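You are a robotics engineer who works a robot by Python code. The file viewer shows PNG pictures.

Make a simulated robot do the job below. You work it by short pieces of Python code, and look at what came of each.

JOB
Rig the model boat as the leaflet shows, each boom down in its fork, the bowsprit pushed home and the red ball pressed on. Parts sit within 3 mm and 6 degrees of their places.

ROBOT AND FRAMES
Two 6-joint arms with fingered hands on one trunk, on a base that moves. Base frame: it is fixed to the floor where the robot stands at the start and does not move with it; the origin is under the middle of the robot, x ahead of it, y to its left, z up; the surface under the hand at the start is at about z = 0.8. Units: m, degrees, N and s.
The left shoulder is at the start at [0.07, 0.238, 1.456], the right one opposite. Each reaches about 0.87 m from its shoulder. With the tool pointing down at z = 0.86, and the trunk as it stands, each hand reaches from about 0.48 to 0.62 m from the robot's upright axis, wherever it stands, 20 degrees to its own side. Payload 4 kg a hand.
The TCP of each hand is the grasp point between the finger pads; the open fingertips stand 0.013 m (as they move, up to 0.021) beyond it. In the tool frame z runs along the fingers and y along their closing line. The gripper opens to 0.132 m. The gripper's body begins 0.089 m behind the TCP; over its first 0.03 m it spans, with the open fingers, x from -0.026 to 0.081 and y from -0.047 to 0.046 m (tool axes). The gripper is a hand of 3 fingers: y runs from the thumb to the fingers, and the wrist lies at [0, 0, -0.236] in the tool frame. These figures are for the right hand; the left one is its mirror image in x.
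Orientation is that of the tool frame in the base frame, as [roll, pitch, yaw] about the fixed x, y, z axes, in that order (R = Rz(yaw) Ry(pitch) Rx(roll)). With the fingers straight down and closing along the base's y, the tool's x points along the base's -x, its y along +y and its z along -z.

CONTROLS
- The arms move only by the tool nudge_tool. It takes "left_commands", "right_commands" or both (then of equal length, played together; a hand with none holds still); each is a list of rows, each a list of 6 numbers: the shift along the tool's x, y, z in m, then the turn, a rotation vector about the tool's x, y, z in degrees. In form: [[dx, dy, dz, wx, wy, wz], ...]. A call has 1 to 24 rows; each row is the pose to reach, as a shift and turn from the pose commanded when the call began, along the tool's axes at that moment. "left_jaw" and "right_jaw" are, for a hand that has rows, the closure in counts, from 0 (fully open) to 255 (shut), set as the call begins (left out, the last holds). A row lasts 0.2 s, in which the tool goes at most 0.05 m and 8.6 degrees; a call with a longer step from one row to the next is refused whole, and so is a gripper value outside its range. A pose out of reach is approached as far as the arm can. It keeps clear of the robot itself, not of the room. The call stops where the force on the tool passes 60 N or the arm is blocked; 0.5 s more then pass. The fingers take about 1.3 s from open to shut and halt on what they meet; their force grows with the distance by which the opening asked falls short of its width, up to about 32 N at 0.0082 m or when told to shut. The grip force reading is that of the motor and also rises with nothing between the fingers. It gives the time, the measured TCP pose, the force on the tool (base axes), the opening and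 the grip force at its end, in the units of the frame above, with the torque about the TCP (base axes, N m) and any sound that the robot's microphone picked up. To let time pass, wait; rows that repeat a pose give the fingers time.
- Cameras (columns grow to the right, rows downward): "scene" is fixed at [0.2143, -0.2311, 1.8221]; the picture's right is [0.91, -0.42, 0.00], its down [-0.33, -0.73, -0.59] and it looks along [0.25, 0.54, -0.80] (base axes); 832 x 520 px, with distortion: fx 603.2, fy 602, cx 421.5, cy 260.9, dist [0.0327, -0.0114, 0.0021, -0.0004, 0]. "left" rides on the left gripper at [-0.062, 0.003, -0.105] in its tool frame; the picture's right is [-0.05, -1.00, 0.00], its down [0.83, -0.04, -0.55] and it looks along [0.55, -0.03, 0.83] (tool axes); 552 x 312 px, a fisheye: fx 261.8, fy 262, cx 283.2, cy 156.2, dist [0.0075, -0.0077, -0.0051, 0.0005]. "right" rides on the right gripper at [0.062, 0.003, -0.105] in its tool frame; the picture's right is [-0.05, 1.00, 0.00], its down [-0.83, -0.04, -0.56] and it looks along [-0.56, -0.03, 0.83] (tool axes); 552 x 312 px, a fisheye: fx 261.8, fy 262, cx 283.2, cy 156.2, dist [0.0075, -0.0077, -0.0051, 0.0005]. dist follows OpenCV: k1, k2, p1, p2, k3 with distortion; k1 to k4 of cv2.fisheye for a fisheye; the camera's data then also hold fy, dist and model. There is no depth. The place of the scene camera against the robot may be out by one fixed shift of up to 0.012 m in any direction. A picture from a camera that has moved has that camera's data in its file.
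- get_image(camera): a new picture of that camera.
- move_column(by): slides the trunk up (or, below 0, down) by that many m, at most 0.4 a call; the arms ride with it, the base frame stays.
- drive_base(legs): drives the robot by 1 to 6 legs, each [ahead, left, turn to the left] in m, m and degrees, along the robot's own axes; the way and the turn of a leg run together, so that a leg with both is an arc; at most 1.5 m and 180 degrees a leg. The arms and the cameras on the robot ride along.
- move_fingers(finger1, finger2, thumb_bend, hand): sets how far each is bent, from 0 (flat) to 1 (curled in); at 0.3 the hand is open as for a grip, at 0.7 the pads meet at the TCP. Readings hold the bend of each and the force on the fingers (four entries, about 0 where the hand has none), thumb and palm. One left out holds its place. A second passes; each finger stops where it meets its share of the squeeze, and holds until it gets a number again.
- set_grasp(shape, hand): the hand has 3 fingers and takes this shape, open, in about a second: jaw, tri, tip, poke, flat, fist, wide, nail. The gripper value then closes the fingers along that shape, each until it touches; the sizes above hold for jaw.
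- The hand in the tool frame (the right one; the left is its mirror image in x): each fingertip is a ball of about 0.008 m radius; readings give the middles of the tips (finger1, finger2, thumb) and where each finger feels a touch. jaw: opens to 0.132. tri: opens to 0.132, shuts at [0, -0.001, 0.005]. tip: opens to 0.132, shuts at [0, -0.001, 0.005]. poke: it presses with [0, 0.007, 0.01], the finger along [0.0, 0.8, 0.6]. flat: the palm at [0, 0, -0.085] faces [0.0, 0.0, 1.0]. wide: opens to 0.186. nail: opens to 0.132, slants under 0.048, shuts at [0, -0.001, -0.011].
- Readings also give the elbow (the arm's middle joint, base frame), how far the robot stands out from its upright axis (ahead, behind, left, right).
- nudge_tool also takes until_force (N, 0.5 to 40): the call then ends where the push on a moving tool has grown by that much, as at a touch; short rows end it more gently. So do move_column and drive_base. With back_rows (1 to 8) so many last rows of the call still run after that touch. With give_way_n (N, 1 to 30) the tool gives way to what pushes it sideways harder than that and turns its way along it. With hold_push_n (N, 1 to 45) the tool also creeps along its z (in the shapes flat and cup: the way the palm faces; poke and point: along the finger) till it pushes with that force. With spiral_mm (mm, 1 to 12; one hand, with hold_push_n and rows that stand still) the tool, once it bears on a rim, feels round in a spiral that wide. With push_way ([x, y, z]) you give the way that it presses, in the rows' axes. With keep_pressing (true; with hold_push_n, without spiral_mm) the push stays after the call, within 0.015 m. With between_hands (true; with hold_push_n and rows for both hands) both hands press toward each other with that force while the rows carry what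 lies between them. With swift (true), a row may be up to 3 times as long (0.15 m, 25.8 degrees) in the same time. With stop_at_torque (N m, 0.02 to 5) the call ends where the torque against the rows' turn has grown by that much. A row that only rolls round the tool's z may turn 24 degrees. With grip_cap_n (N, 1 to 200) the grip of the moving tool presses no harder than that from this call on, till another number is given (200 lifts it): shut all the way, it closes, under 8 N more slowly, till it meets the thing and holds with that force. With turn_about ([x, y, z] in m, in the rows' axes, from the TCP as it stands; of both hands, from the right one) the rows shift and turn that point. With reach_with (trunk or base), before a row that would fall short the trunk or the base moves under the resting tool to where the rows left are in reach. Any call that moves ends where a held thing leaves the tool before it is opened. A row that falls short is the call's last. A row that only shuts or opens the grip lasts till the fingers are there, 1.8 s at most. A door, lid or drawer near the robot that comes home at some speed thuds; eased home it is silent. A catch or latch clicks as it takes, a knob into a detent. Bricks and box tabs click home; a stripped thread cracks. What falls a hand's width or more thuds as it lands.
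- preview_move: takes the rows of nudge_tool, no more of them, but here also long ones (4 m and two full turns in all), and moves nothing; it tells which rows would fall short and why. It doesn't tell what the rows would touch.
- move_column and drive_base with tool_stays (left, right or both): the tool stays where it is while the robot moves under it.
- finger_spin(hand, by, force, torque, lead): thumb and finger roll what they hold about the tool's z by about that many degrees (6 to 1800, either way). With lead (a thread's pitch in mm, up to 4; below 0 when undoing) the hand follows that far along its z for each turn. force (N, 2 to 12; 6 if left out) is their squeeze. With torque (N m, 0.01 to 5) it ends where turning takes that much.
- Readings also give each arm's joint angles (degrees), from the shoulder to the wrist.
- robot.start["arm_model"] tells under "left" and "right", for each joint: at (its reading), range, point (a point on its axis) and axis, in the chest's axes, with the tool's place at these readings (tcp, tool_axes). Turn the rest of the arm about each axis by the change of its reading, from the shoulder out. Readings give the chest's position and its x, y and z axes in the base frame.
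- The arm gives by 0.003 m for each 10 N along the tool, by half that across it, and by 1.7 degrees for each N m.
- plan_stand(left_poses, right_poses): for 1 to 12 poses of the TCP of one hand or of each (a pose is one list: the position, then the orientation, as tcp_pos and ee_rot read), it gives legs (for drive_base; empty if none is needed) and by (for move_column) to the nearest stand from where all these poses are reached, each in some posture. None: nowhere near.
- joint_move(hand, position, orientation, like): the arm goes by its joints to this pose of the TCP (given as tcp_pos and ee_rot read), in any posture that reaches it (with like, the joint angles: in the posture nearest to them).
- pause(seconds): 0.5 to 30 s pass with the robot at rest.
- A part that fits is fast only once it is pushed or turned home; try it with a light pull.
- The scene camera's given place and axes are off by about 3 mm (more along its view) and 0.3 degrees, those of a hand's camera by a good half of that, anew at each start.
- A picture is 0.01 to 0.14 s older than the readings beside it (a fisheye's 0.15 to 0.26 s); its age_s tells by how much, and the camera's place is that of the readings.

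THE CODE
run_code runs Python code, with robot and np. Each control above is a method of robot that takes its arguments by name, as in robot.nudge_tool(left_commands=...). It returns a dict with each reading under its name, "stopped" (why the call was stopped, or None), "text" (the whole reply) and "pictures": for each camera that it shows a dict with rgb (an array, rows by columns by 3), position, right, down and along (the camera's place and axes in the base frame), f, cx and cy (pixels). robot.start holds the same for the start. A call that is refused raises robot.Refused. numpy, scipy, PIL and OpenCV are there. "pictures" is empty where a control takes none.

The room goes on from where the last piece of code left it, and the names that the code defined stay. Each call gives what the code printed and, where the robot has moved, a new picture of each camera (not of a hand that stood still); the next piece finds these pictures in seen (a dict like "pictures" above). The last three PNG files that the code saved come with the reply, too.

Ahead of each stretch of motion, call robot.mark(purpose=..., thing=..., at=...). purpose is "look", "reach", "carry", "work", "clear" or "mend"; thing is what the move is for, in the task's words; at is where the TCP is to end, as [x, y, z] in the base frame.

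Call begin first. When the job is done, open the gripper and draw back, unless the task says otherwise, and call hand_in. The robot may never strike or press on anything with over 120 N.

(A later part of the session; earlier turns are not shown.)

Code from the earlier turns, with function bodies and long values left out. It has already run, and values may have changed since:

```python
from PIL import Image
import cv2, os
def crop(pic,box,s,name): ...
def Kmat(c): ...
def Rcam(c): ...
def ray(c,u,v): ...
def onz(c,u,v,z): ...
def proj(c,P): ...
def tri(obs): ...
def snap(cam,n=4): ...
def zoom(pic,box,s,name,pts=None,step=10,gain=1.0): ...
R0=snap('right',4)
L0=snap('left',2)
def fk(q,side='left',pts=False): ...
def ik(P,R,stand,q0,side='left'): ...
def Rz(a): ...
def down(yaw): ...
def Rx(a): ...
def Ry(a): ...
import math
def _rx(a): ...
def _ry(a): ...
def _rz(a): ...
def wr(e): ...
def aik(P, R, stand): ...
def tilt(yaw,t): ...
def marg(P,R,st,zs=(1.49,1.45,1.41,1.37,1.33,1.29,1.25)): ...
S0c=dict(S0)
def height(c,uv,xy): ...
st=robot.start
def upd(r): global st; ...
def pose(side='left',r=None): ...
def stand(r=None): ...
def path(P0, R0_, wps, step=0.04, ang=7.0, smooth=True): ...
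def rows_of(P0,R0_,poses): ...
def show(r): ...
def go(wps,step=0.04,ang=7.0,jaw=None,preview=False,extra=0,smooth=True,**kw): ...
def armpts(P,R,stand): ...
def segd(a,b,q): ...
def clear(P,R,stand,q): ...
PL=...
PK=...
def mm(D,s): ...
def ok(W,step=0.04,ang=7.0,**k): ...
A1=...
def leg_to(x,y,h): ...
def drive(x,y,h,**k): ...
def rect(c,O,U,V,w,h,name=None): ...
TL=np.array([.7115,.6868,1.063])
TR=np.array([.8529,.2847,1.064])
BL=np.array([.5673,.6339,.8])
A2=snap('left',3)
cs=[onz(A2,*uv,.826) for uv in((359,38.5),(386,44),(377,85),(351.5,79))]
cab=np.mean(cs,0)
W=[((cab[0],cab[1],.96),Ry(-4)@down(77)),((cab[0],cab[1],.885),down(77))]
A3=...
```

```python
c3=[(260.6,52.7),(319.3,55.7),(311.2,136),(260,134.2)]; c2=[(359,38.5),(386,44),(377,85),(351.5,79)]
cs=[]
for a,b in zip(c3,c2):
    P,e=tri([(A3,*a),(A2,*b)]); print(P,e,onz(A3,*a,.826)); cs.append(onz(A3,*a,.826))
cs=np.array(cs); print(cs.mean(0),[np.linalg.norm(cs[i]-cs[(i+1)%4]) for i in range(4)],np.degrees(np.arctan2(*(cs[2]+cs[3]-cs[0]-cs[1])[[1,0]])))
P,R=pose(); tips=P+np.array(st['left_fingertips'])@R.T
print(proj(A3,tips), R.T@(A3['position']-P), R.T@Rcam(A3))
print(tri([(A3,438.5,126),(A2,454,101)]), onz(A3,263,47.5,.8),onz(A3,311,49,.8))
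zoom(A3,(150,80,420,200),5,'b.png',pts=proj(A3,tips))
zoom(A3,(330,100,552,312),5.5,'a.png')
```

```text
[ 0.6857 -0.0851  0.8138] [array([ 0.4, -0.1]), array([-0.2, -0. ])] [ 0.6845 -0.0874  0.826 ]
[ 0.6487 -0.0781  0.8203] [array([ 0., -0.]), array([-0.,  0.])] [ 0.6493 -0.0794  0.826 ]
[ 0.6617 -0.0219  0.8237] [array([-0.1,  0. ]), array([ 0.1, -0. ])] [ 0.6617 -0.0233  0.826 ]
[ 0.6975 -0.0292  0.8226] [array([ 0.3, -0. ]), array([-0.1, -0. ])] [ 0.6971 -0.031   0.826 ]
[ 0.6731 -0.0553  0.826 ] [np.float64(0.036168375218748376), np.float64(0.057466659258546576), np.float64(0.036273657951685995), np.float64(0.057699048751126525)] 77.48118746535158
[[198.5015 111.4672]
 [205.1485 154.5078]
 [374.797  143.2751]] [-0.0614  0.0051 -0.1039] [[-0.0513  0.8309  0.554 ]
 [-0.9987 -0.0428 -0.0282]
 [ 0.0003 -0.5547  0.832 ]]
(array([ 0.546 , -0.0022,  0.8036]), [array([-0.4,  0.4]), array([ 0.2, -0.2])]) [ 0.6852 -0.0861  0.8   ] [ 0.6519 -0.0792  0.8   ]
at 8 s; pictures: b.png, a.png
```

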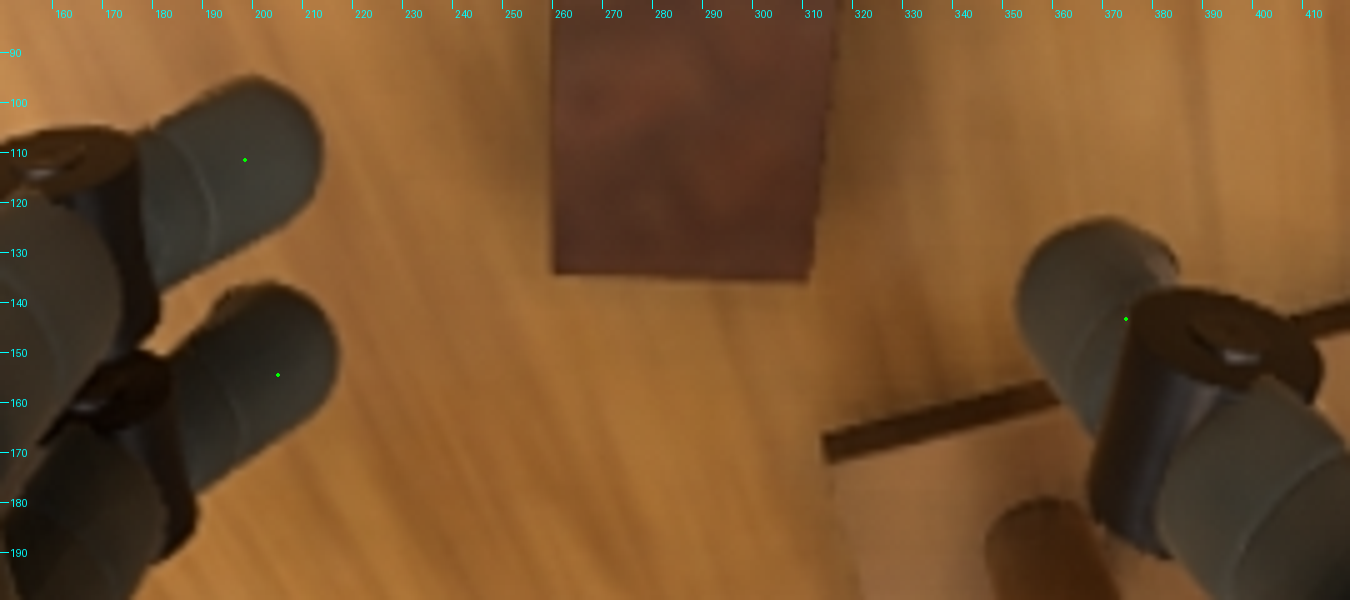

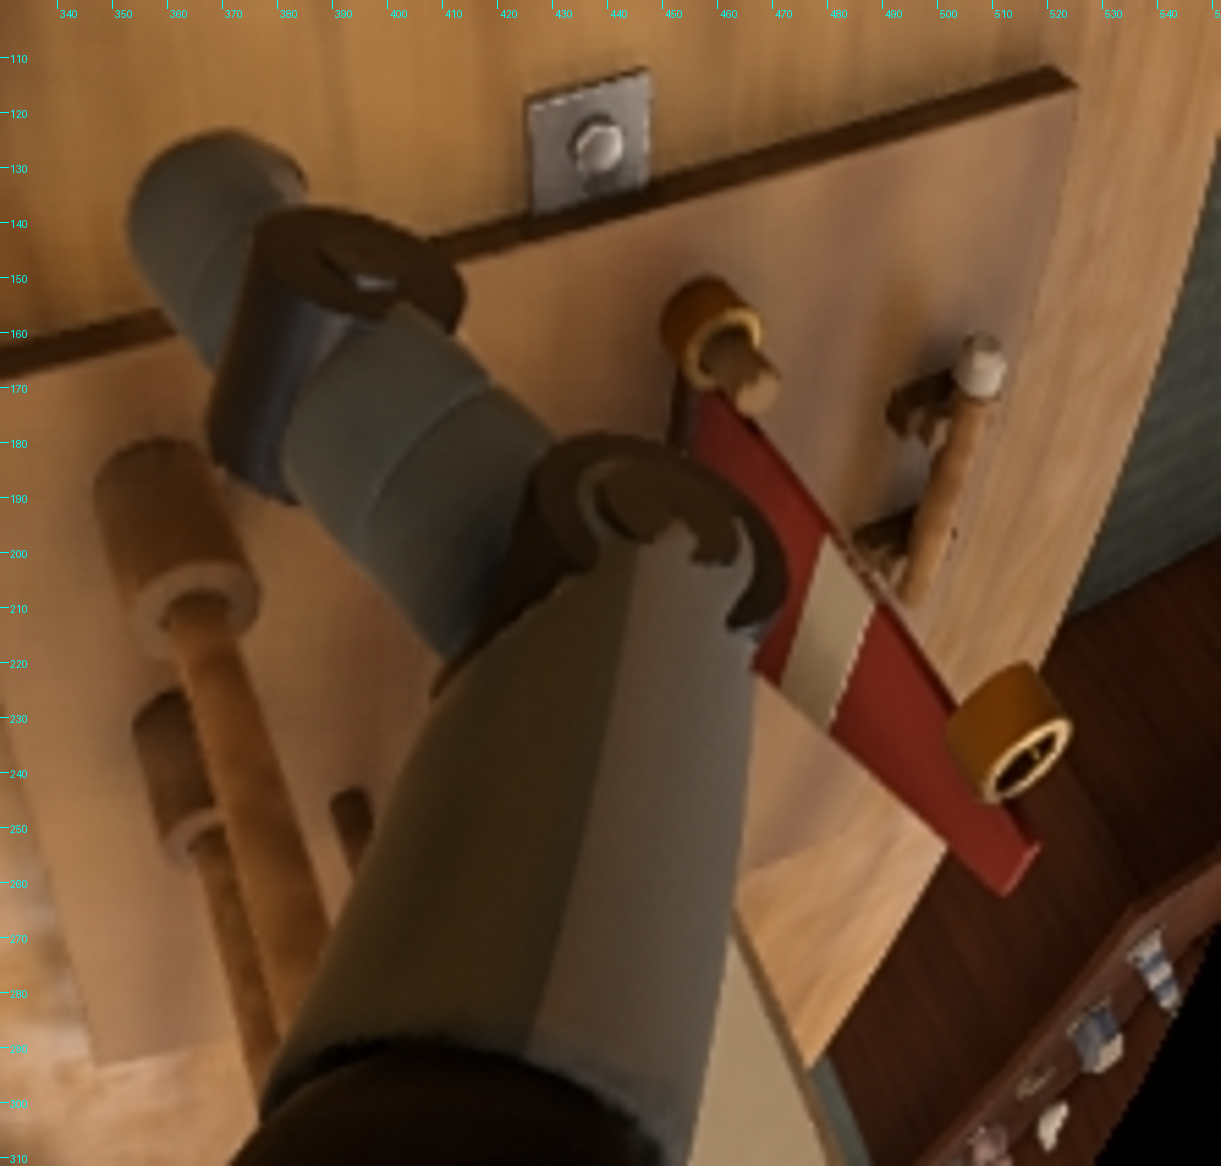

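```python
W=[((.6733,-.0548,.822),down(77.5))]
print(np.round(aik(*W[0],stand())),clear(*W[0],stand(),(.628,.06,1.055)))
def grip(jaw=255,cap=15,n=1,**k):
    r=upd(robot.nudge_tool(left_commands=[[0,0,0,0,0,0]]*n,left_jaw=jaw,grip_cap_n=cap,**k)); show(r); print('   tips',r['left_fingertips']); return r
if ok(W):
    robot.mark(purpose='reach',thing='cabin',at=[.6733,-.0548,.822])
    go(W,step=0.02,jaw=150)
    grip(cap=15)
    A4=snap('left',3); zoom(A4,(150,30,430,240),5,'b.png')
    print(st['text'])
```

```text
[19. -1. 57. 76. 21.] 0.055
stopped None t 8.9 pos [0.6709, -0.0518, 0.8256] rot [-179.9, 0.2, 77.5] F [0.0, -0.5, 0.4] M [-0.01, -0.01, 0.0] w 0.0543 gf 0.2
   q [17.3, -0.3, 0.0, 60.7, 0.0, -77.9, 6.9] stand (0.125, -0.1062, -19.3, 1.4549) ff [0.0, 0.0, 0.0, 0.0, 0.1, 0.0] {}
stopped None t 10.2 pos [0.6707, -0.052, 0.8258] rot [-179.9, 0.2, 77.5] F [-0.2, 0.4, -0.2] M [0.01, -0.01, 0.01] w 0.0335 gf 14.9
   q [17.3, -0.3, 0.0, 60.7, 0.0, -77.9, 6.9] stand (0.125, -0.1062, -19.3, 1.4549) ff [4.1, 4.2, 0.0, 0.1, 8.4, 0.0] {'left_touch': [[-0.0119, 0.02, 0.0054], [0.0117, 0.0194, 0.0045], [0.0001, -0.0177, 0.0045]]}
   tips [[-0.012, 0.0257, 0.005], [0.0106, 0.0251, 0.0043], [0.0, -0.0249, 0.0045]]
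time_s: 10.2
left_tcp_pos: [0.6707, -0.052, 0.8258]
left_ee_rot: [-179.9, 0.2, 77.5]
left_ft_force: [-0.2, 0.4, -0.2]
left_mean force: [-0.33, -0.28, 0.13]
left_moment: [0.01, -0.01, 0.01]
left_width: 0.0335
left_finger_force: 14.9
left_shape: jaw
left_bend: [0.59, 0.59, 0.6]
left_finger forces: [4.1, 4.2, 0.0, 0.1, 8.4, 0.0]
left_fingertips: [[-0.012, 0.0257, 0.005], [0.0106, 0.0251, 0.0043], [0.0, -0.0249, 0.0045]]
left_touch: [[-0.0119, 0.02, 0.0054], [0.0117, 0.0194, 0.0045], [0.0001, -0.0177, 0.0045]]
left_joint angles: [17.3, -0.3, 0.0, 60.7, 0.0, -77.9, 6.9]
left_elbow: [0.3843, 0.0526, 1.1574]
right_tcp_pos: [0.5573, -0.5118, 1.0312]
right_ee_rot: [-179.8, -0.1, 160.6]
right_ft_force: [0.3, 0.4, -0.4]
right_mean force: [-0.13, 0.18, -0.14]
right_moment: [-0.02, 0.04, 0.02]
right_width: 0.132
right_finger_force: 0.0
right_shape: jaw
right_bend: [0.3, 0.3, 0.3]
right_finger forces: [0.1, 0.1, 0.1, 0.0, 0.1, 0.1]
right_fingertips: [[0.012, 0.0745, 0.0051], [-0.012, 0.0734, 0.0047], [0.0004, -0.0751, 0.0039]]
right_joint angles: [25.9, 0.0, 0.0, 85.8, -0.1, -111.7, -90.0]
right_elbow: [0.2684, -0.4088, 1.1839]
left joints allow a turn about the tool's z of: [180.0, -160.0]
trunk travel left (down, up): [-0.901, 0.039]
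robot x, y, heading: [0.125, -0.1062, -19.3]
stands out: [0.582, 0.241, 0.293, 0.323]
chest position: [0.1271, -0.1078, 1.4549]
chest axes: [[0.9434, -0.3315, -0.0026], [0.3315, 0.9434, 0.0], [0.0025, -0.0009, 1.0]]
at 10 s; pictures: scene, left, b.png
```

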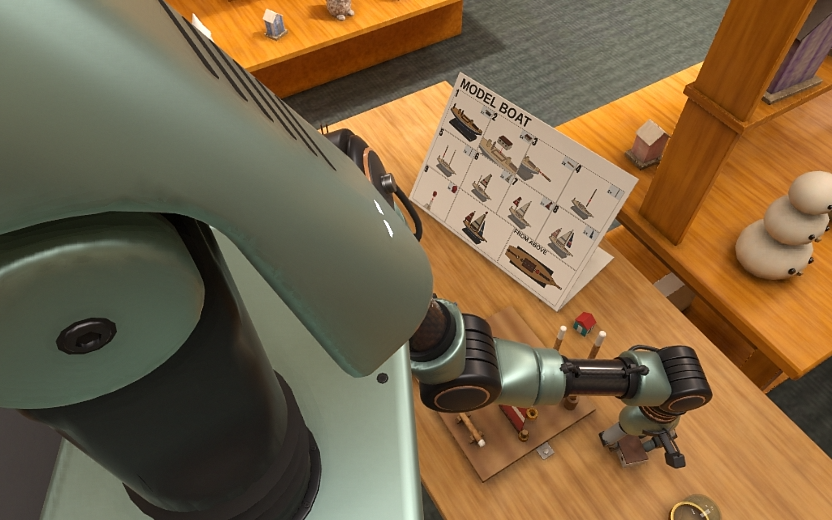

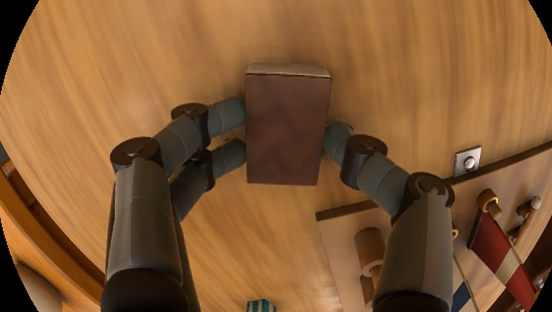

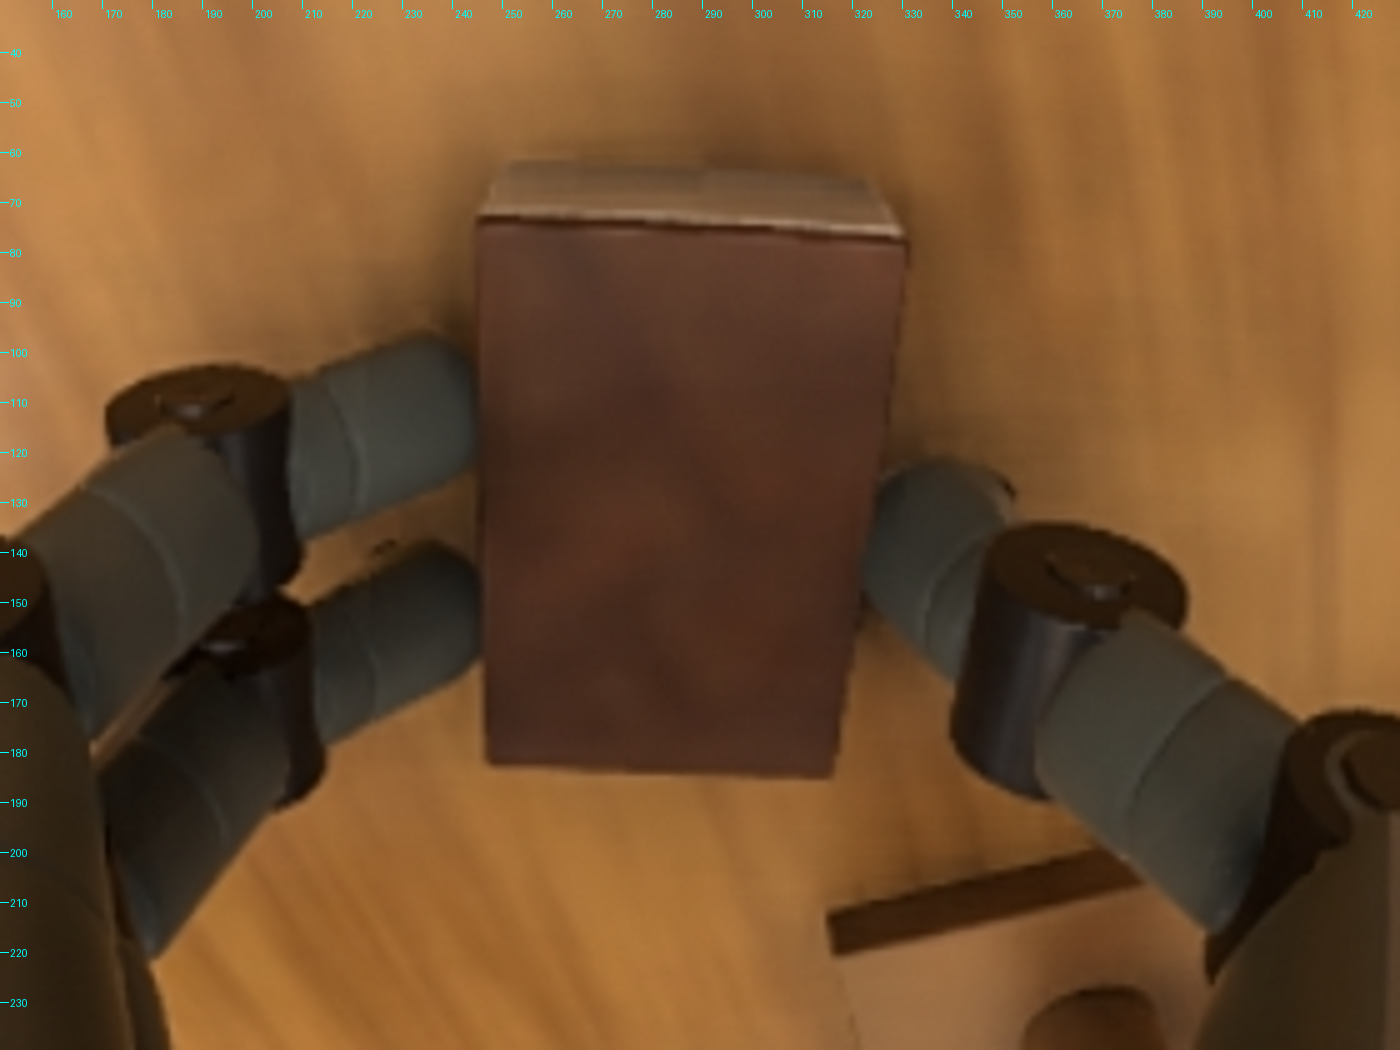

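```python
def intool(c,r=None):
    P,R=pose(r=r); d=dict(c); d['position']=R.T@(np.array(c['position'])-P)
    for k in('right','down','along'): d[k]=R.T@np.array(c[k])
    return d
T4=intool(A4); print(T4['position'],Rcam(T4))
c4=[(245.3,73.5),(331,77.5),(316,185),(247,182.5)]
for z in(0,-.002,-.004,-.006):
    cs=np.array([onz(T4,*a,z) for a in c4]); print(z,cs.mean(0),np.array([np.linalg.norm(cs[i]-cs[(i+1)%4]) for i in range(4)]))
for a,b in zip(c4,c3): print(tri([(A4,*a),(A3,*b)]))
zoom(A4,(300,130,552,312),5,'a.png')
print(onz(A4,315,212.5,.8),onz(A3,314,166.5,.8),onz(A2,377.3,111.7,.8))
print(tri([(A4,315,212.5),(A3,314,166.5)]))
```

```text
[-0.0616  0.0038 -0.1031] [[-0.0508  0.8312  0.5537]
 [-0.9987 -0.0424 -0.028 ]
 [ 0.0002 -0.5544  0.8322]]
0 [-0.0042  0.0002  0.    ] [0.0349 0.0564 0.0355 0.0564]
-0.002 [-0.0053  0.0003 -0.002 ] [0.0342 0.0554 0.0348 0.0553]
-0.004 [-0.0064  0.0004 -0.004 ] [0.0335 0.0543 0.0341 0.0542]
-0.006 [-0.0075  0.0004 -0.006 ] [0.0328 0.0532 0.0334 0.0531]
(array([ 0.6871, -0.0813,  0.7976]), [array([-1.9, -1.4]), array([1.3, 1. ])])
(array([ 0.6486, -0.081 ,  0.8307]), [array([-2.6,  1.6]), array([ 1.7, -1. ])])
(array([ 0.6601, -0.0194,  0.8194]), [array([-2.6,  0.3]), array([ 1.9, -0.3])])
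(array([ 0.6981, -0.0245,  0.8148]), [array([-2.3, -0.6]), array([1.7, 0.4])])
[0.6611 0.0223 0.8   ] [0.6622 0.0231 0.8   ] [0.662  0.0239 0.8   ]
(array([0.6616, 0.0254, 0.7969]), [array([-0.7,  0. ]), array([ 0.6, -0. ])])
at 10 s; pictures: a.png
```

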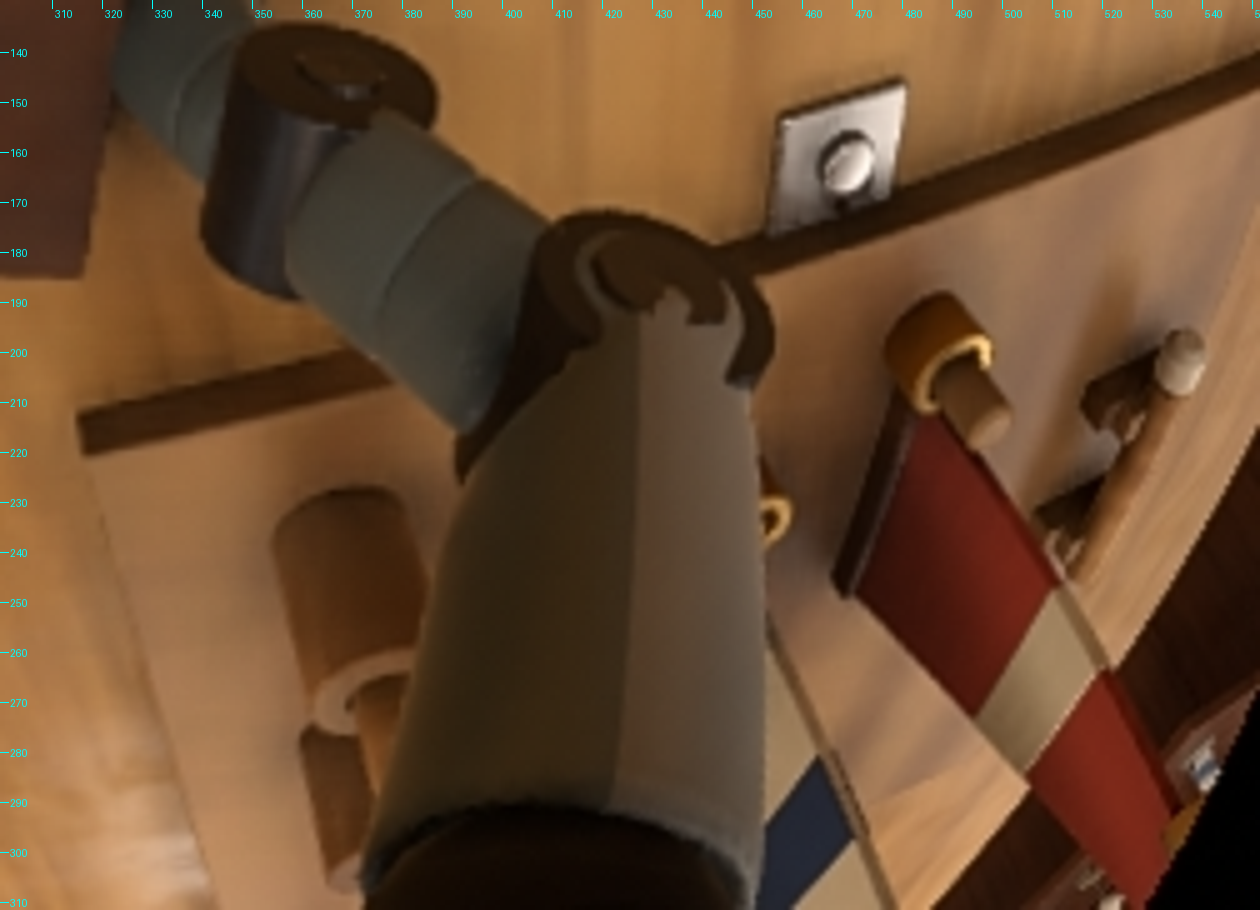

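```python
def mg(P,R,s):
    a=aik(P,R,s)
    if a is None: return -99
    return min(a[-1],(a[1]+4)*1.5)
def best_h(D,keys,x,y,z,hs=range(-50,21,3)):
    return max((min(mg(*D[k],(x,y,h,z)) for k in keys),h) for h in hs)
GP=[('bs',),('m1','m1u'),('m2','m2u'),('s1','s1u'),('s2','s2u'),('jib',)]
GL=[('cabp',),('bow','bow2'),('m1p','m1pu'),('m2p','m2pu'),('s1u','s1m','s1p'),('s2u','s2p'),('jibp',),('ballp',)]
res=[]
for z in(1.455,):
  for x in np.arange(-0.14,0.1,0.03):
    for y in np.arange(0.0,0.3,0.04):
        a=[best_h(PK,g,x,y,z) for g in GP]+[best_h(PL,g,x,y,z) for g in GL]
        res.append((min(v[0] for v in a),x,y,z,[(round(v[0]),v[1]) for v in a]))
res.sort(key=lambda r:-r[0])
for r in res[:10]: print(np.round(r[:4],3),r[4])
```

```text
[12.648 -0.11   0.2    1.455] [(27, -50), (13, -44), (16, -50), (13, -35), (13, -41), (17, -41), (21, -23), (33, -23), (18, -8), (21, -11), (20, -8), (14, -11), (29, -23), (22, -8)]
[12.469 -0.11   0.24   1.455] [(21, -50), (12, -50), (15, -50), (13, -41), (14, -44), (17, -44), (25, -20), (34, -26), (17, -11), (21, -11), (17, -8), (17, -11), (26, -29), (19, -8)]
[11.986 -0.08   0.28   1.455] [(13, -50), (12, -47), (15, -47), (12, -41), (13, -47), (14, -47), (30, -17), (33, -29), (17, -8), (19, -8), (16, -8), (21, -5), (26, -32), (20, -8)]
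[11.55   0.04   0.08   1.455] [(30, -50), (19, -50), (20, -44), (22, -47), (18, -50), (12, -50), (21, -8), (35, -2), (18, 7), (19, 4), (18, 7), (12, 1), (35, 1), (20, 10)]
[11.129  0.07   0.08   1.455] [(23, -50), (18, -50), (22, -44), (18, -47), (16, -50), (11, -50), (23, -2), (34, 1), (18, 10), (20, 7), (18, 10), (15, 4), (35, 4), (19, 10)]
[10.982 -0.02   0.12   1.455] [(31, -50), (11, -50), (23, -50), (19, -50), (12, -50), (11, -32), (21, -14), (33, -11), (18, 1), (20, -2), (18, 1), (13, -5), (32, -8), (19, 4)]
[10.919 -0.08   0.16   1.455] [(31, -50), (12, -32), (16, -50), (12, -50), (11, -50), (15, -35), (20, -23), (34, -17), (19, -5), (19, -8), (18, -5), (12, -11), (31, -17), (20, -5)]
[10.817  0.1    0.08   1.455] [(16, -50), (16, -50), (23, -44), (14, -47), (13, -50), (11, -50), (25, 1), (34, 1), (19, 13), (20, 10), (19, 13), (16, 10), (35, 7), (19, 13)]
[10.437 -0.08   0.24   1.455] [(18, -50), (12, -41), (14, -41), (10, -38), (11, -44), (14, -44), (28, -17), (33, -26), (19, -8), (21, -8), (15, -5), (19, -5), (27, -26), (19, -8)]
[9.64  0.01  0.12  1.455] [(26, -50), (11, -50), (23, -50), (20, -50), (11, -50), (10, -35), (24, -8), (35, -8), (19, 4), (22, 1), (18, 4), (16, 1), (31, -5), (20, 4)]
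at 10 s; pictures: none, as the robot has not moved
```

```python
print('behind',onz(L0,298,226,.7),onz(L0,298,226,0),onz(L0,410,218,.7))
def rf(p,yaw,t=0,s=None):
    x,y,h,_=s or stand(); Rb=Rz(h); return np.array([x,y,0])+Rb@np.array(p,float), Rb@Ry(-t)@down(yaw)
P,R=pose()
W=[(P+[0,0,.06],R),(P+[0.003,0,.16],Ry(-4)@R),rf((.53,.25,1.105),97,20)]
print([(np.round(aik(P,R,stand()),0)) for P,R in path(*pose(),W)][::2])
if ok(W):
    robot.mark(purpose='carry',thing='cabin',at=[.415,.70,.895])
    go(W)
    if st['left_width']>0.03 and st['left_tcp_pos'][2]>1.095:
        drive(-0.06,0.18,-6)
        A5=snap('left',3); S5=snap('scene',4); zoom(A5,(0,0,552,312),2.8,'a.png',step=20)
```

```text
behind [-0.0925  0.377   0.7   ] [-0.8974  0.2749  0.    ] [-0.0688  0.1059  0.7   ]
[array([16., -1., 69., 85., 22.]), array([14., -1., 84., 97., 18.]), array([ 14.,  -1.,  98., 105.,  10.]), array([ 14.,   1., 109., 108.,   7.])]
stopped stopped in row 6 (left hand): the held thing left the tool; the commanded pose is now the measured one t 11.7 pos [0.675, -0.0528, 0.9588] rot [176.6, -0.6, 77.5] F [0.2, 0.6, 0.1] M [-0.01, 0.0, 0.03] w 0.0068 gf 0.0
   q [13.1, -1.3, 0.0, 90.7, -2.3, -100.3, 6.6] stand (0.125, -0.1062, -19.3, 1.4549) ff [0.0, 0.1, 0.1, 0.0, 0.0, 0.0] {}
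at 12 s; pictures: scene, left
```

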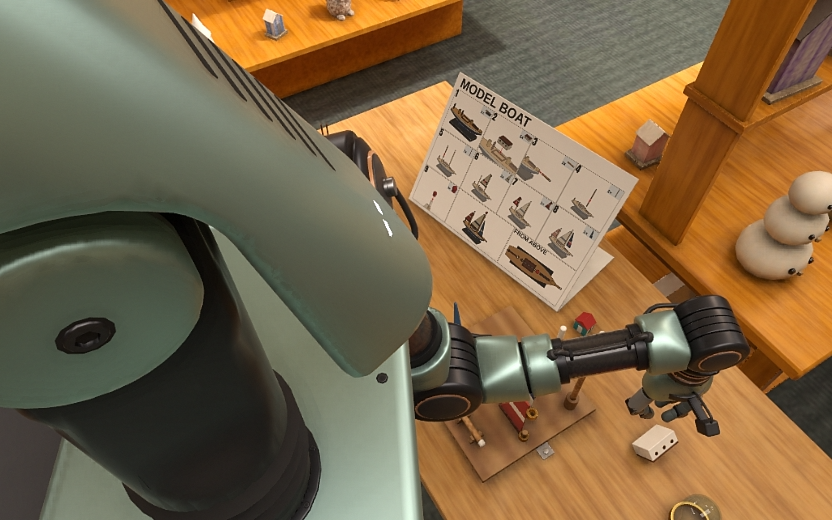

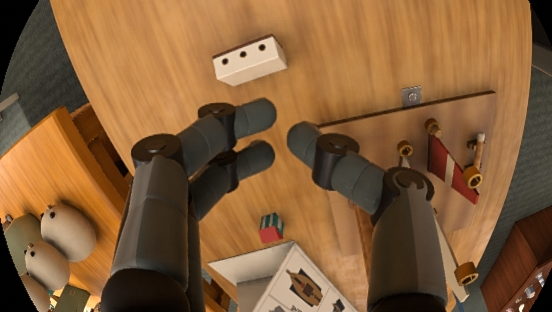

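```python
print(st['text'])
A5=snap('left',4); S5=snap('scene',4); S5['position']=S0c['position']
zoom(A5,(195,15,305,100),12,'a.png',step=5); zoom(S5,(620,412,692,472),15,'b.png',step=5)
```

```text
time_s: 11.7
left_tcp_pos: [0.675, -0.0528, 0.9588]
left_ee_rot: [176.6, -0.6, 77.5]
left_ft_force: [0.2, 0.6, 0.1]
left_moment: [-0.01, 0.0, 0.03]
left_width: 0.0068
left_finger_force: 0.0
left_shape: jaw
left_bend: [0.67, 0.67, 0.68]
left_finger forces: [0.0, 0.1, 0.1, 0.0, 0.0, 0.0]
left_fingertips: [[-0.0118, 0.0118, 0.005], [0.0112, 0.0122, 0.0043], [0.0002, -0.0105, 0.0043]]
left_joint angles: [13.1, -1.3, 0.0, 90.7, -2.3, -100.3, 6.6]
left_elbow: [0.3609, 0.0545, 1.1494]
right_tcp_pos: [0.5578, -0.5119, 1.031]
right_ee_rot: [-179.8, -0.1, 160.6]
right_ft_force: [-0.4, 0.0, -0.3]
right_moment: [0.03, 0.03, 0.0]
right_width: 0.132
right_finger_force: 0.1
right_shape: jaw
right_bend: [0.3, 0.3, 0.3]
right_finger forces: [0.0, 0.0, 0.1, 0.0, 0.0, 0.0]
right_fingertips: [[0.012, 0.0745, 0.0051], [-0.012, 0.0734, 0.0047], [0.0004, -0.0751, 0.0039]]
right_joint angles: [26.0, 0.0, 0.0, 85.7, -0.1, -111.7, -90.0]
right_elbow: [0.2684, -0.4088, 1.1839]
left joints allow a turn about the tool's z of: [170.0, -160.0]
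trunk travel left (down, up): [-0.901, 0.039]
robot x, y, heading: [0.125, -0.1062, -19.3]
stands out: [0.583, 0.241, 0.294, 0.323]
chest position: [0.1276, -0.1078, 1.4549]
chest axes: [[0.9435, -0.3315, -0.003], [0.3315, 0.9435, -0.0002], [0.0029, -0.0008, 1.0]]
stopped in row 6 (left hand): the held thing left the tool; the commanded pose is now the measured one
at 12 s; pictures: a.png, b.png
```

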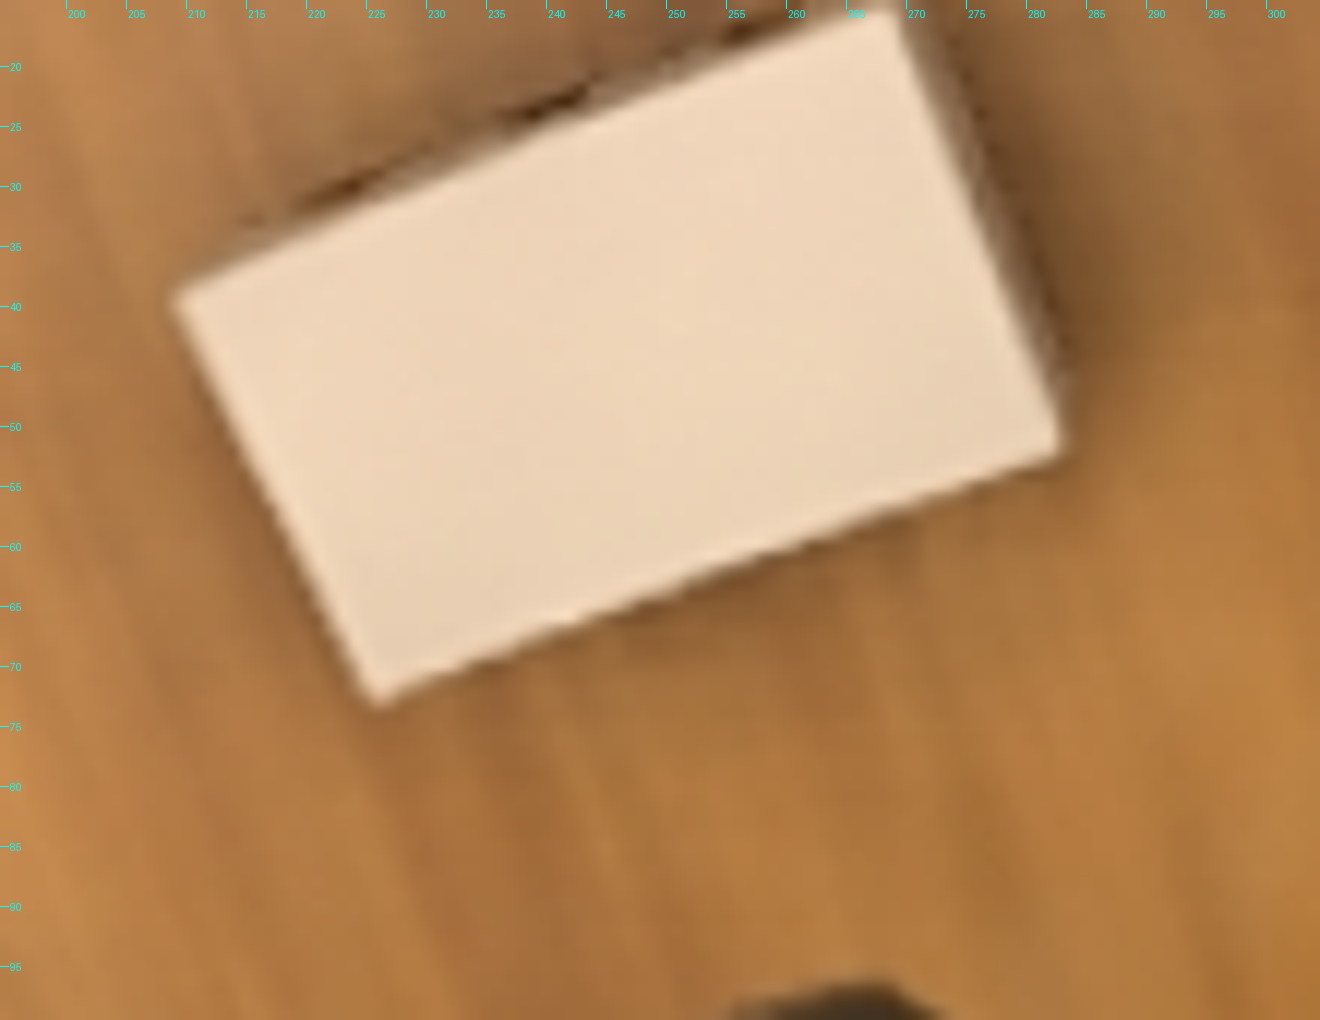

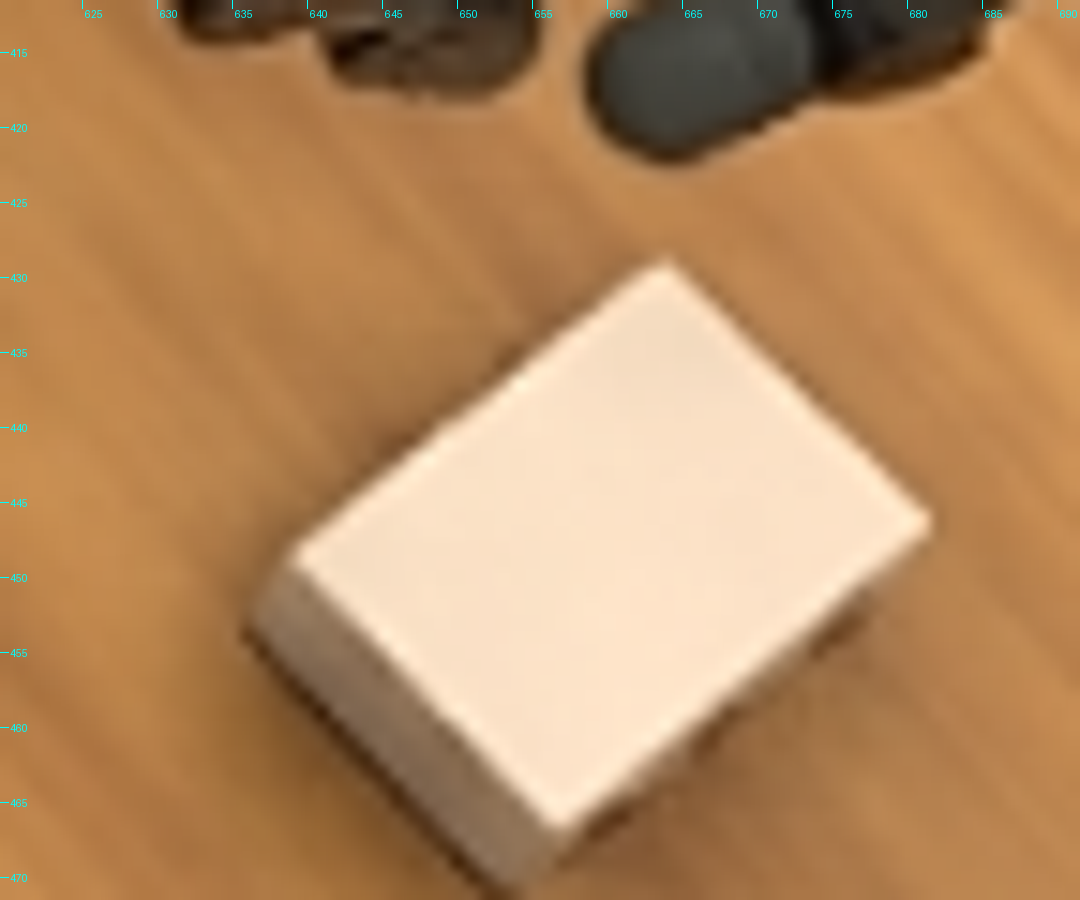

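```python
a5=[(208.6,39),(268.5,13.5),(283.3,52),(225.6,73.7)]; s5=[(682,446.2),(656.7,467),(638.5,449),(663.8,428.5)]
for a,b in zip(a5,s5): print(tri([(A5,*a),(S5,*b)]))
for z in(.822,.826):
    cs=np.array([onz(A5,*a,z) for a in a5]); print(z,cs.mean(0),np.array([np.linalg.norm(cs[i]-cs[(i+1)%4]) for i in range(4)]),np.degrees(np.arctan2(*(cs[0]+cs[3]-cs[1]-cs[2])[[1,0]])))
print('jar',tri([(R0,320,146),(S5,690,513)]))
qR=st['right_joint angles']; qL=st['left_joint angles']
SR=(0.15,0.10,6,1.455)
def Rcols(x,z): x=np.array(x,float);z=np.array(z,float); return np.array([x,np.cross(z,x),z]).T
for P,R in [((.71,-.085,.815),down(99)),((.71,-.085,.95),down(99))]:
    q,e=ik(P,R,SR,[25,0,0,60,0,-80,0],'right'); print('R',np.round(q),e)
for s_ in (SR,(-0.06,0.18,-6,1.455)):
  for p in((.5,0,1.17),(.5,0,1.1),(.55,0,1.1),(.45,0,1.1)):
    Rb=Rz(s_[2]); P=np.array([s_[0],s_[1],0])+Rb@p
    q,e=ik(P,Rb@Rcols((0,0,1),(0,1,0)),s_,[10,0,0,90,-80,-90,0],'right'); q1,e1=ik(P,Rb@Rcols((0,0,1),(0,1,0)),s_,[10,0,0,90,80,-90,0],'right')
    print(p,'R',np.round(q),round(e,3),np.round(q1),round(e1,3))
    for sx in(1,-1):
        o=[ik(P,Rb@Rcols((sx,0,0),(0,-1,0)),s_,[10,0,0,90,a,-90,b]) for a in(-80,80) for b in(-90,90)]; o.sort(key=lambda t:t[1]); print('     L',sx,np.round(o[0][0]),round(o[0][1],3))
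print(onz(S0c,190,420,1.53),onz(S0c,95,135,1.53),onz(S0c,215,450,1.0))
```

```text
(array([ 0.7283, -0.0953,  0.8637]), [array([2.3, 3.4]), array([1.8, 1.4])])
(array([ 0.6823, -0.1033,  0.8399]), [array([2.1, 4.3]), array([2.1, 2. ])])
(array([ 0.6786, -0.0656,  0.8258]), [array([0.4, 4.5]), array([1.3, 2.5])])
(array([ 0.7366, -0.0549,  0.8278]), [array([-0.5,  4.7]), array([0.7, 2.8])])
0.822 [ 0.7115 -0.0822  0.822 ] [0.0605 0.0381 0.0593 0.0378] 10.90494398060831
0.826 [ 0.7105 -0.0827  0.826 ] [0.0594 0.0374 0.0583 0.0372] 10.904943980608303
jar (array([ 0.7626, -0.1701,  0.6799]), [array([ 1. , -0.7]), array([1.4, 0.7])])
R [ 30.   0.   0.  39.   0. -69.  -3.] 2.7800357956870045e-13
R [ 23.   0.   0.  75.   0. -98.  -3.] 1.5554607411094716e-13
(0.5, 0, 1.17) R [ 16.  -0.   0.  82.  90. -90.   8.] 0.0 [ 16.  -0.   0.  82.  90. -90.   8.] 0.0
     L 1 [ 16.  -0.   0.  82.  90. -90. -82.] 0.0
     L -1 [ 16.  -0.   0.  82.  90. -90.  98.] 0.0
(0.5, 0, 1.1) R [ 17.  -0.   0.  68.  90. -90.  -5.] 0.0 [ 17.  -0.   0.  68.  90. -90.  -5.] 0.0
     L 1 [ 17.  -0.   0.  68.  90. -90. -95.] 0.0
     L -1 [ 17.  -0.   0.  68.  90. -90.  85.] 0.0
(0.55, 0, 1.1) R [ 28.  -0.   0.  51.  90. -90. -11.] 0.0 [ 28.  -0.   0.  51.  90. -90. -11.] 0.0
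     L 1 [  28.   -0.    0.   51.   90.  -90. -101.] 0.0
     L -1 [ 28.  -0.   0.  51.  90. -90.  79.] 0.0
(0.45, 0, 1.1) R [  7.  -0.   0.  81.  90. -90.  -2.] 0.0 [  7.  -0.   0.  81.  90. -90.  -2.] 0.0
     L 1 [  7.  -0.   0.  81.  90. -90. -92.] 0.0
     L -1 [  7.  -0.   0.  81.  90. -90.  88.] 0.0
(0.5, 0, 1.17) R [ 16.  -0.   0.  82.  90. -90.   8.] 0.0 [ 16.  -0.   0.  82.  90. -90.   8.] 0.0
     L 1 [ 16.  -0.   0.  82.  90. -90. -82.] 0.0
     L -1 [ 16.  -0.   0.  82.  90. -90.  98.] 0.0
(0.5, 0, 1.1) R [ 17.  -0.   0.  68.  90. -90.  -5.] 0.0 [ 17.  -0.   0.  68.  90. -90.  -5.] 0.0
     L 1 [ 17.  -0.   0.  68.  90. -90. -95.] 0.0
     L -1 [ 17.  -0.   0.  68.  90. -90.  85.] 0.0
(0.55, 0, 1.1) R [ 28.  -0.   0.  51.  90. -90. -11.] 0.0 [ 28.  -0.   0.  51.  90. -90. -11.] 0.0
     L 1 [  28.   -0.    0.   51.   90.  -90. -101.] 0.0
     L -1 [ 28.  -0.   0.  51.  90. -90.  79.] 0.0
(0.45, 0, 1.1) R [  7.  -0.   0.  81.  90. -90.  -2.] 0.0 [  7.  -0.   0.  81.  90. -90.  -2.] 0.0
     L 1 [  7.  -0.   0.  81.  90. -90. -92.] 0.0
     L -1 [  7.  -0.   0.  81.  90. -90.  88.] 0.0
[ 0.1504 -0.0738  1.53  ] [0.1338 0.1645 1.53  ] [0.0694 0.1489 1.    ]
at 12 s; pictures: none, as the robot has not moved
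```

```python
def show(r,side='left'):
    s=side
    print(s,'stopped',r['stopped'],'t',r['time_s'],'pos',r[s+'_tcp_pos'],'rot',r[s+'_ee_rot'],'F',r[s+'_ft_force'],r.get(s+'_mean force',''),'M',r[s+'_moment'],'w',r[s+'_width'],'gf',r[s+'_finger_force'])
    print('   q',r[s+'_joint angles'],'stand',stand(r),'ff',r[s+'_finger forces'],{k:v for k,v in r.items() if 'sound' in k or k==s+'_touch' or 'hear' in k})
def resample(P0,R0_,W,n,step=.04,ang=7.):
    lo,hi=0.02,1.0
    for i in range(30):
        m=(lo+hi)/2; ps=path(P0,R0_,W,step*m,ang*m)
        if len(ps)==n: return ps
        if len(ps)>n: lo=m
        else: hi=m
    ps=path(P0,R0_,W,step*hi,ang*hi); return ps+[ps[-1]]*(n-len(ps))
def go2(WL=None,WR=None,step=.04,ang=7.,check=True,**kw):
    D={s:w for s,w in(('left',WL),('right',WR)) if w}
    n=max(len(path(*pose(s),w,step,ang)) for s,w in D.items()); cmd={}
    for s,w in D.items():
        ps=path(*pose(s),w,step,ang)
        if len(ps)!=n: ps=resample(*pose(s),w,n,step,ang)
        cmd[s+'_commands']=rows_of(*pose(s),ps)
    if check:
        pv=robot.preview_move(**cmd)['text']
        if 'short' in pv: print('NOT MOVED',n,pv); return None
    r=upd(robot.nudge_tool(**cmd,**kw))
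    for s in D: show(r,s)
    return r
def rfR(p,R,s=None):
    x,y,h,_=s or stand(); Rb=Rz(h); return np.array([x,y,0])+Rb@np.array(p,float), Rb@R
RL=Rcols((1,0,0),(0,-1,0)); RL2=Rcols((-1,0,0),(0,-1,0))
P,R=pose()
mid=Rx(-35)@down(97)
WL=[rfR((.52,.20,1.06),Rx(-12)@Ry(-8)@down(92)),rfR((.52,.13,1.15),Rx(-50)@down(55)),rfR((.50,.10,1.18),RL)]
print(Rx(-90)@down(0),RL)
q=np.array(st['left_joint angles'])
for P_,R_ in path(P,R,WL)[1::2]:
    q,e=ik(P_,R_,stand(),q); print(np.round(q),round(e,3),P_,round(clear(P_,R_,stand(),(.628,.06,1.055)),3))
```

```text
[[ 1.  0.  0.]
 [ 0. -0. -1.]
 [ 0.  1. -0.]] [[ 1. -0.  0.]
 [ 0.  0. -1.]
 [ 0.  1.  0.]]
[  17.    1.    0.   98.    9. -109.    7.] 0.0 [ 0.6808 -0.0777  1.033 ] 0.151
[  20.    5.    0.  102.   25. -111.    7.] 0.0 [ 0.6807 -0.1028  1.0824] 0.161
[  22.    8.    0.  101.   40. -110.    3.] 0.0 [ 0.6751 -0.1241  1.1123] 0.161
[  23.   11.    0.   98.   53. -108.   -3.] 0.0 [ 0.6671 -0.1422  1.1343] 0.158
[  25.   13.    0.   93.   65. -107.  -12.] 0.0 [ 0.6595 -0.1544  1.1487] 0.151
[  21.   15.    0.   94.   73. -100.  -23.] 0.0 [ 0.6534 -0.1616  1.1585] 0.146
[ 18.  16.   0.  94.  82. -94. -35.] 0.0 [ 0.6475 -0.1677  1.1671] 0.137
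[ 16.  17.   0.  92.  90. -90. -50.] 0.0 [ 0.6416 -0.1727  1.1739] 0.122
[ 15.  16.   0.  88.  98. -89. -66.] 0.0 [ 0.6357 -0.1759  1.1784] 0.102
[ 16.  14.   0.  81. 104. -92. -82.] 0.0 [ 0.63   -0.1771  1.18  ] 0.08
at 12 s; pictures: none, as the robot has not moved
```

```python
robot.mark(purpose='mend',thing='cabin',at=[0.7105,-0.083,0.818])
WR=[rfR((.538,-.2406,.99),down(95))]
r=go2(WL,WR,ang=7.5,left_jaw=110,right_jaw=70)
if r and not r['stopped']:
    drive(0.15,0.10,6); show(st,'right')
    B1=snap('right',3); zoom(B1,(130,0,430,200),5,'a.png')
```

```text
left stopped None t 17.2 pos [0.6304, -0.1787, 1.1796] rot [89.8, 0.0, -19.3] F [-0.6, -1.0, -0.7]  M [0.01, -0.04, -0.02] w 0.0751 gf 0.1
   q [15.5, 14.7, 0.0, 82.4, 104.8, -91.8, -81.8] stand (0.125, -0.1062, -19.3, 1.4543) ff [0.1, 0.0, 0.1, 0.0, 0.0, 0.1] {}
right stopped None t 17.2 pos [0.5526, -0.5103, 0.9902] rot [179.9, -0.1, 75.8] F [0.3, -0.6, -0.5]  M [-0.02, -0.02, -0.03] w 0.0928 gf 0.1
   q [23.0, 0.2, 0.0, 82.7, 0.2, -105.4, -5.2] stand (0.125, -0.1062, -19.3, 1.4543) ff [0.0, 0.1, 0.0, 0.0, 0.0, 0.0] {}
leg [ 0.001  0.209 25.3  ]
left stopped None t 19.6 pos [0.6363, 0.2607, 1.1801] rot [89.8, 0.2, 6.6] F [0.5, 0.6, 0.0]  M [0.0, -0.03, -0.01] w 0.0751 gf 0.1
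   q [15.5, 14.8, 0.0, 82.4, 104.8, -91.8, -81.8] stand (0.1484, 0.1037, 6.6, 1.4548) ff [0.1, 0.0, 0.0, 0.0, 0.0, 0.0] {}
right stopped None t 19.6 pos [0.7108, -0.0732, 0.9912] rot [179.9, 0.1, 101.7] F [0.0, -0.1, 0.1]  M [0.02, -0.01, 0.0] w 0.0929 gf 0.1
   q [23.0, 0.1, 0.0, 82.7, 0.2, -105.4, -5.2] stand (0.1484, 0.1037, 6.6, 1.4548) ff [0.0, 0.0, 0.0, 0.1, 0.1, 0.1] {}
at 20 s; pictures: scene, right, left, a.png
```

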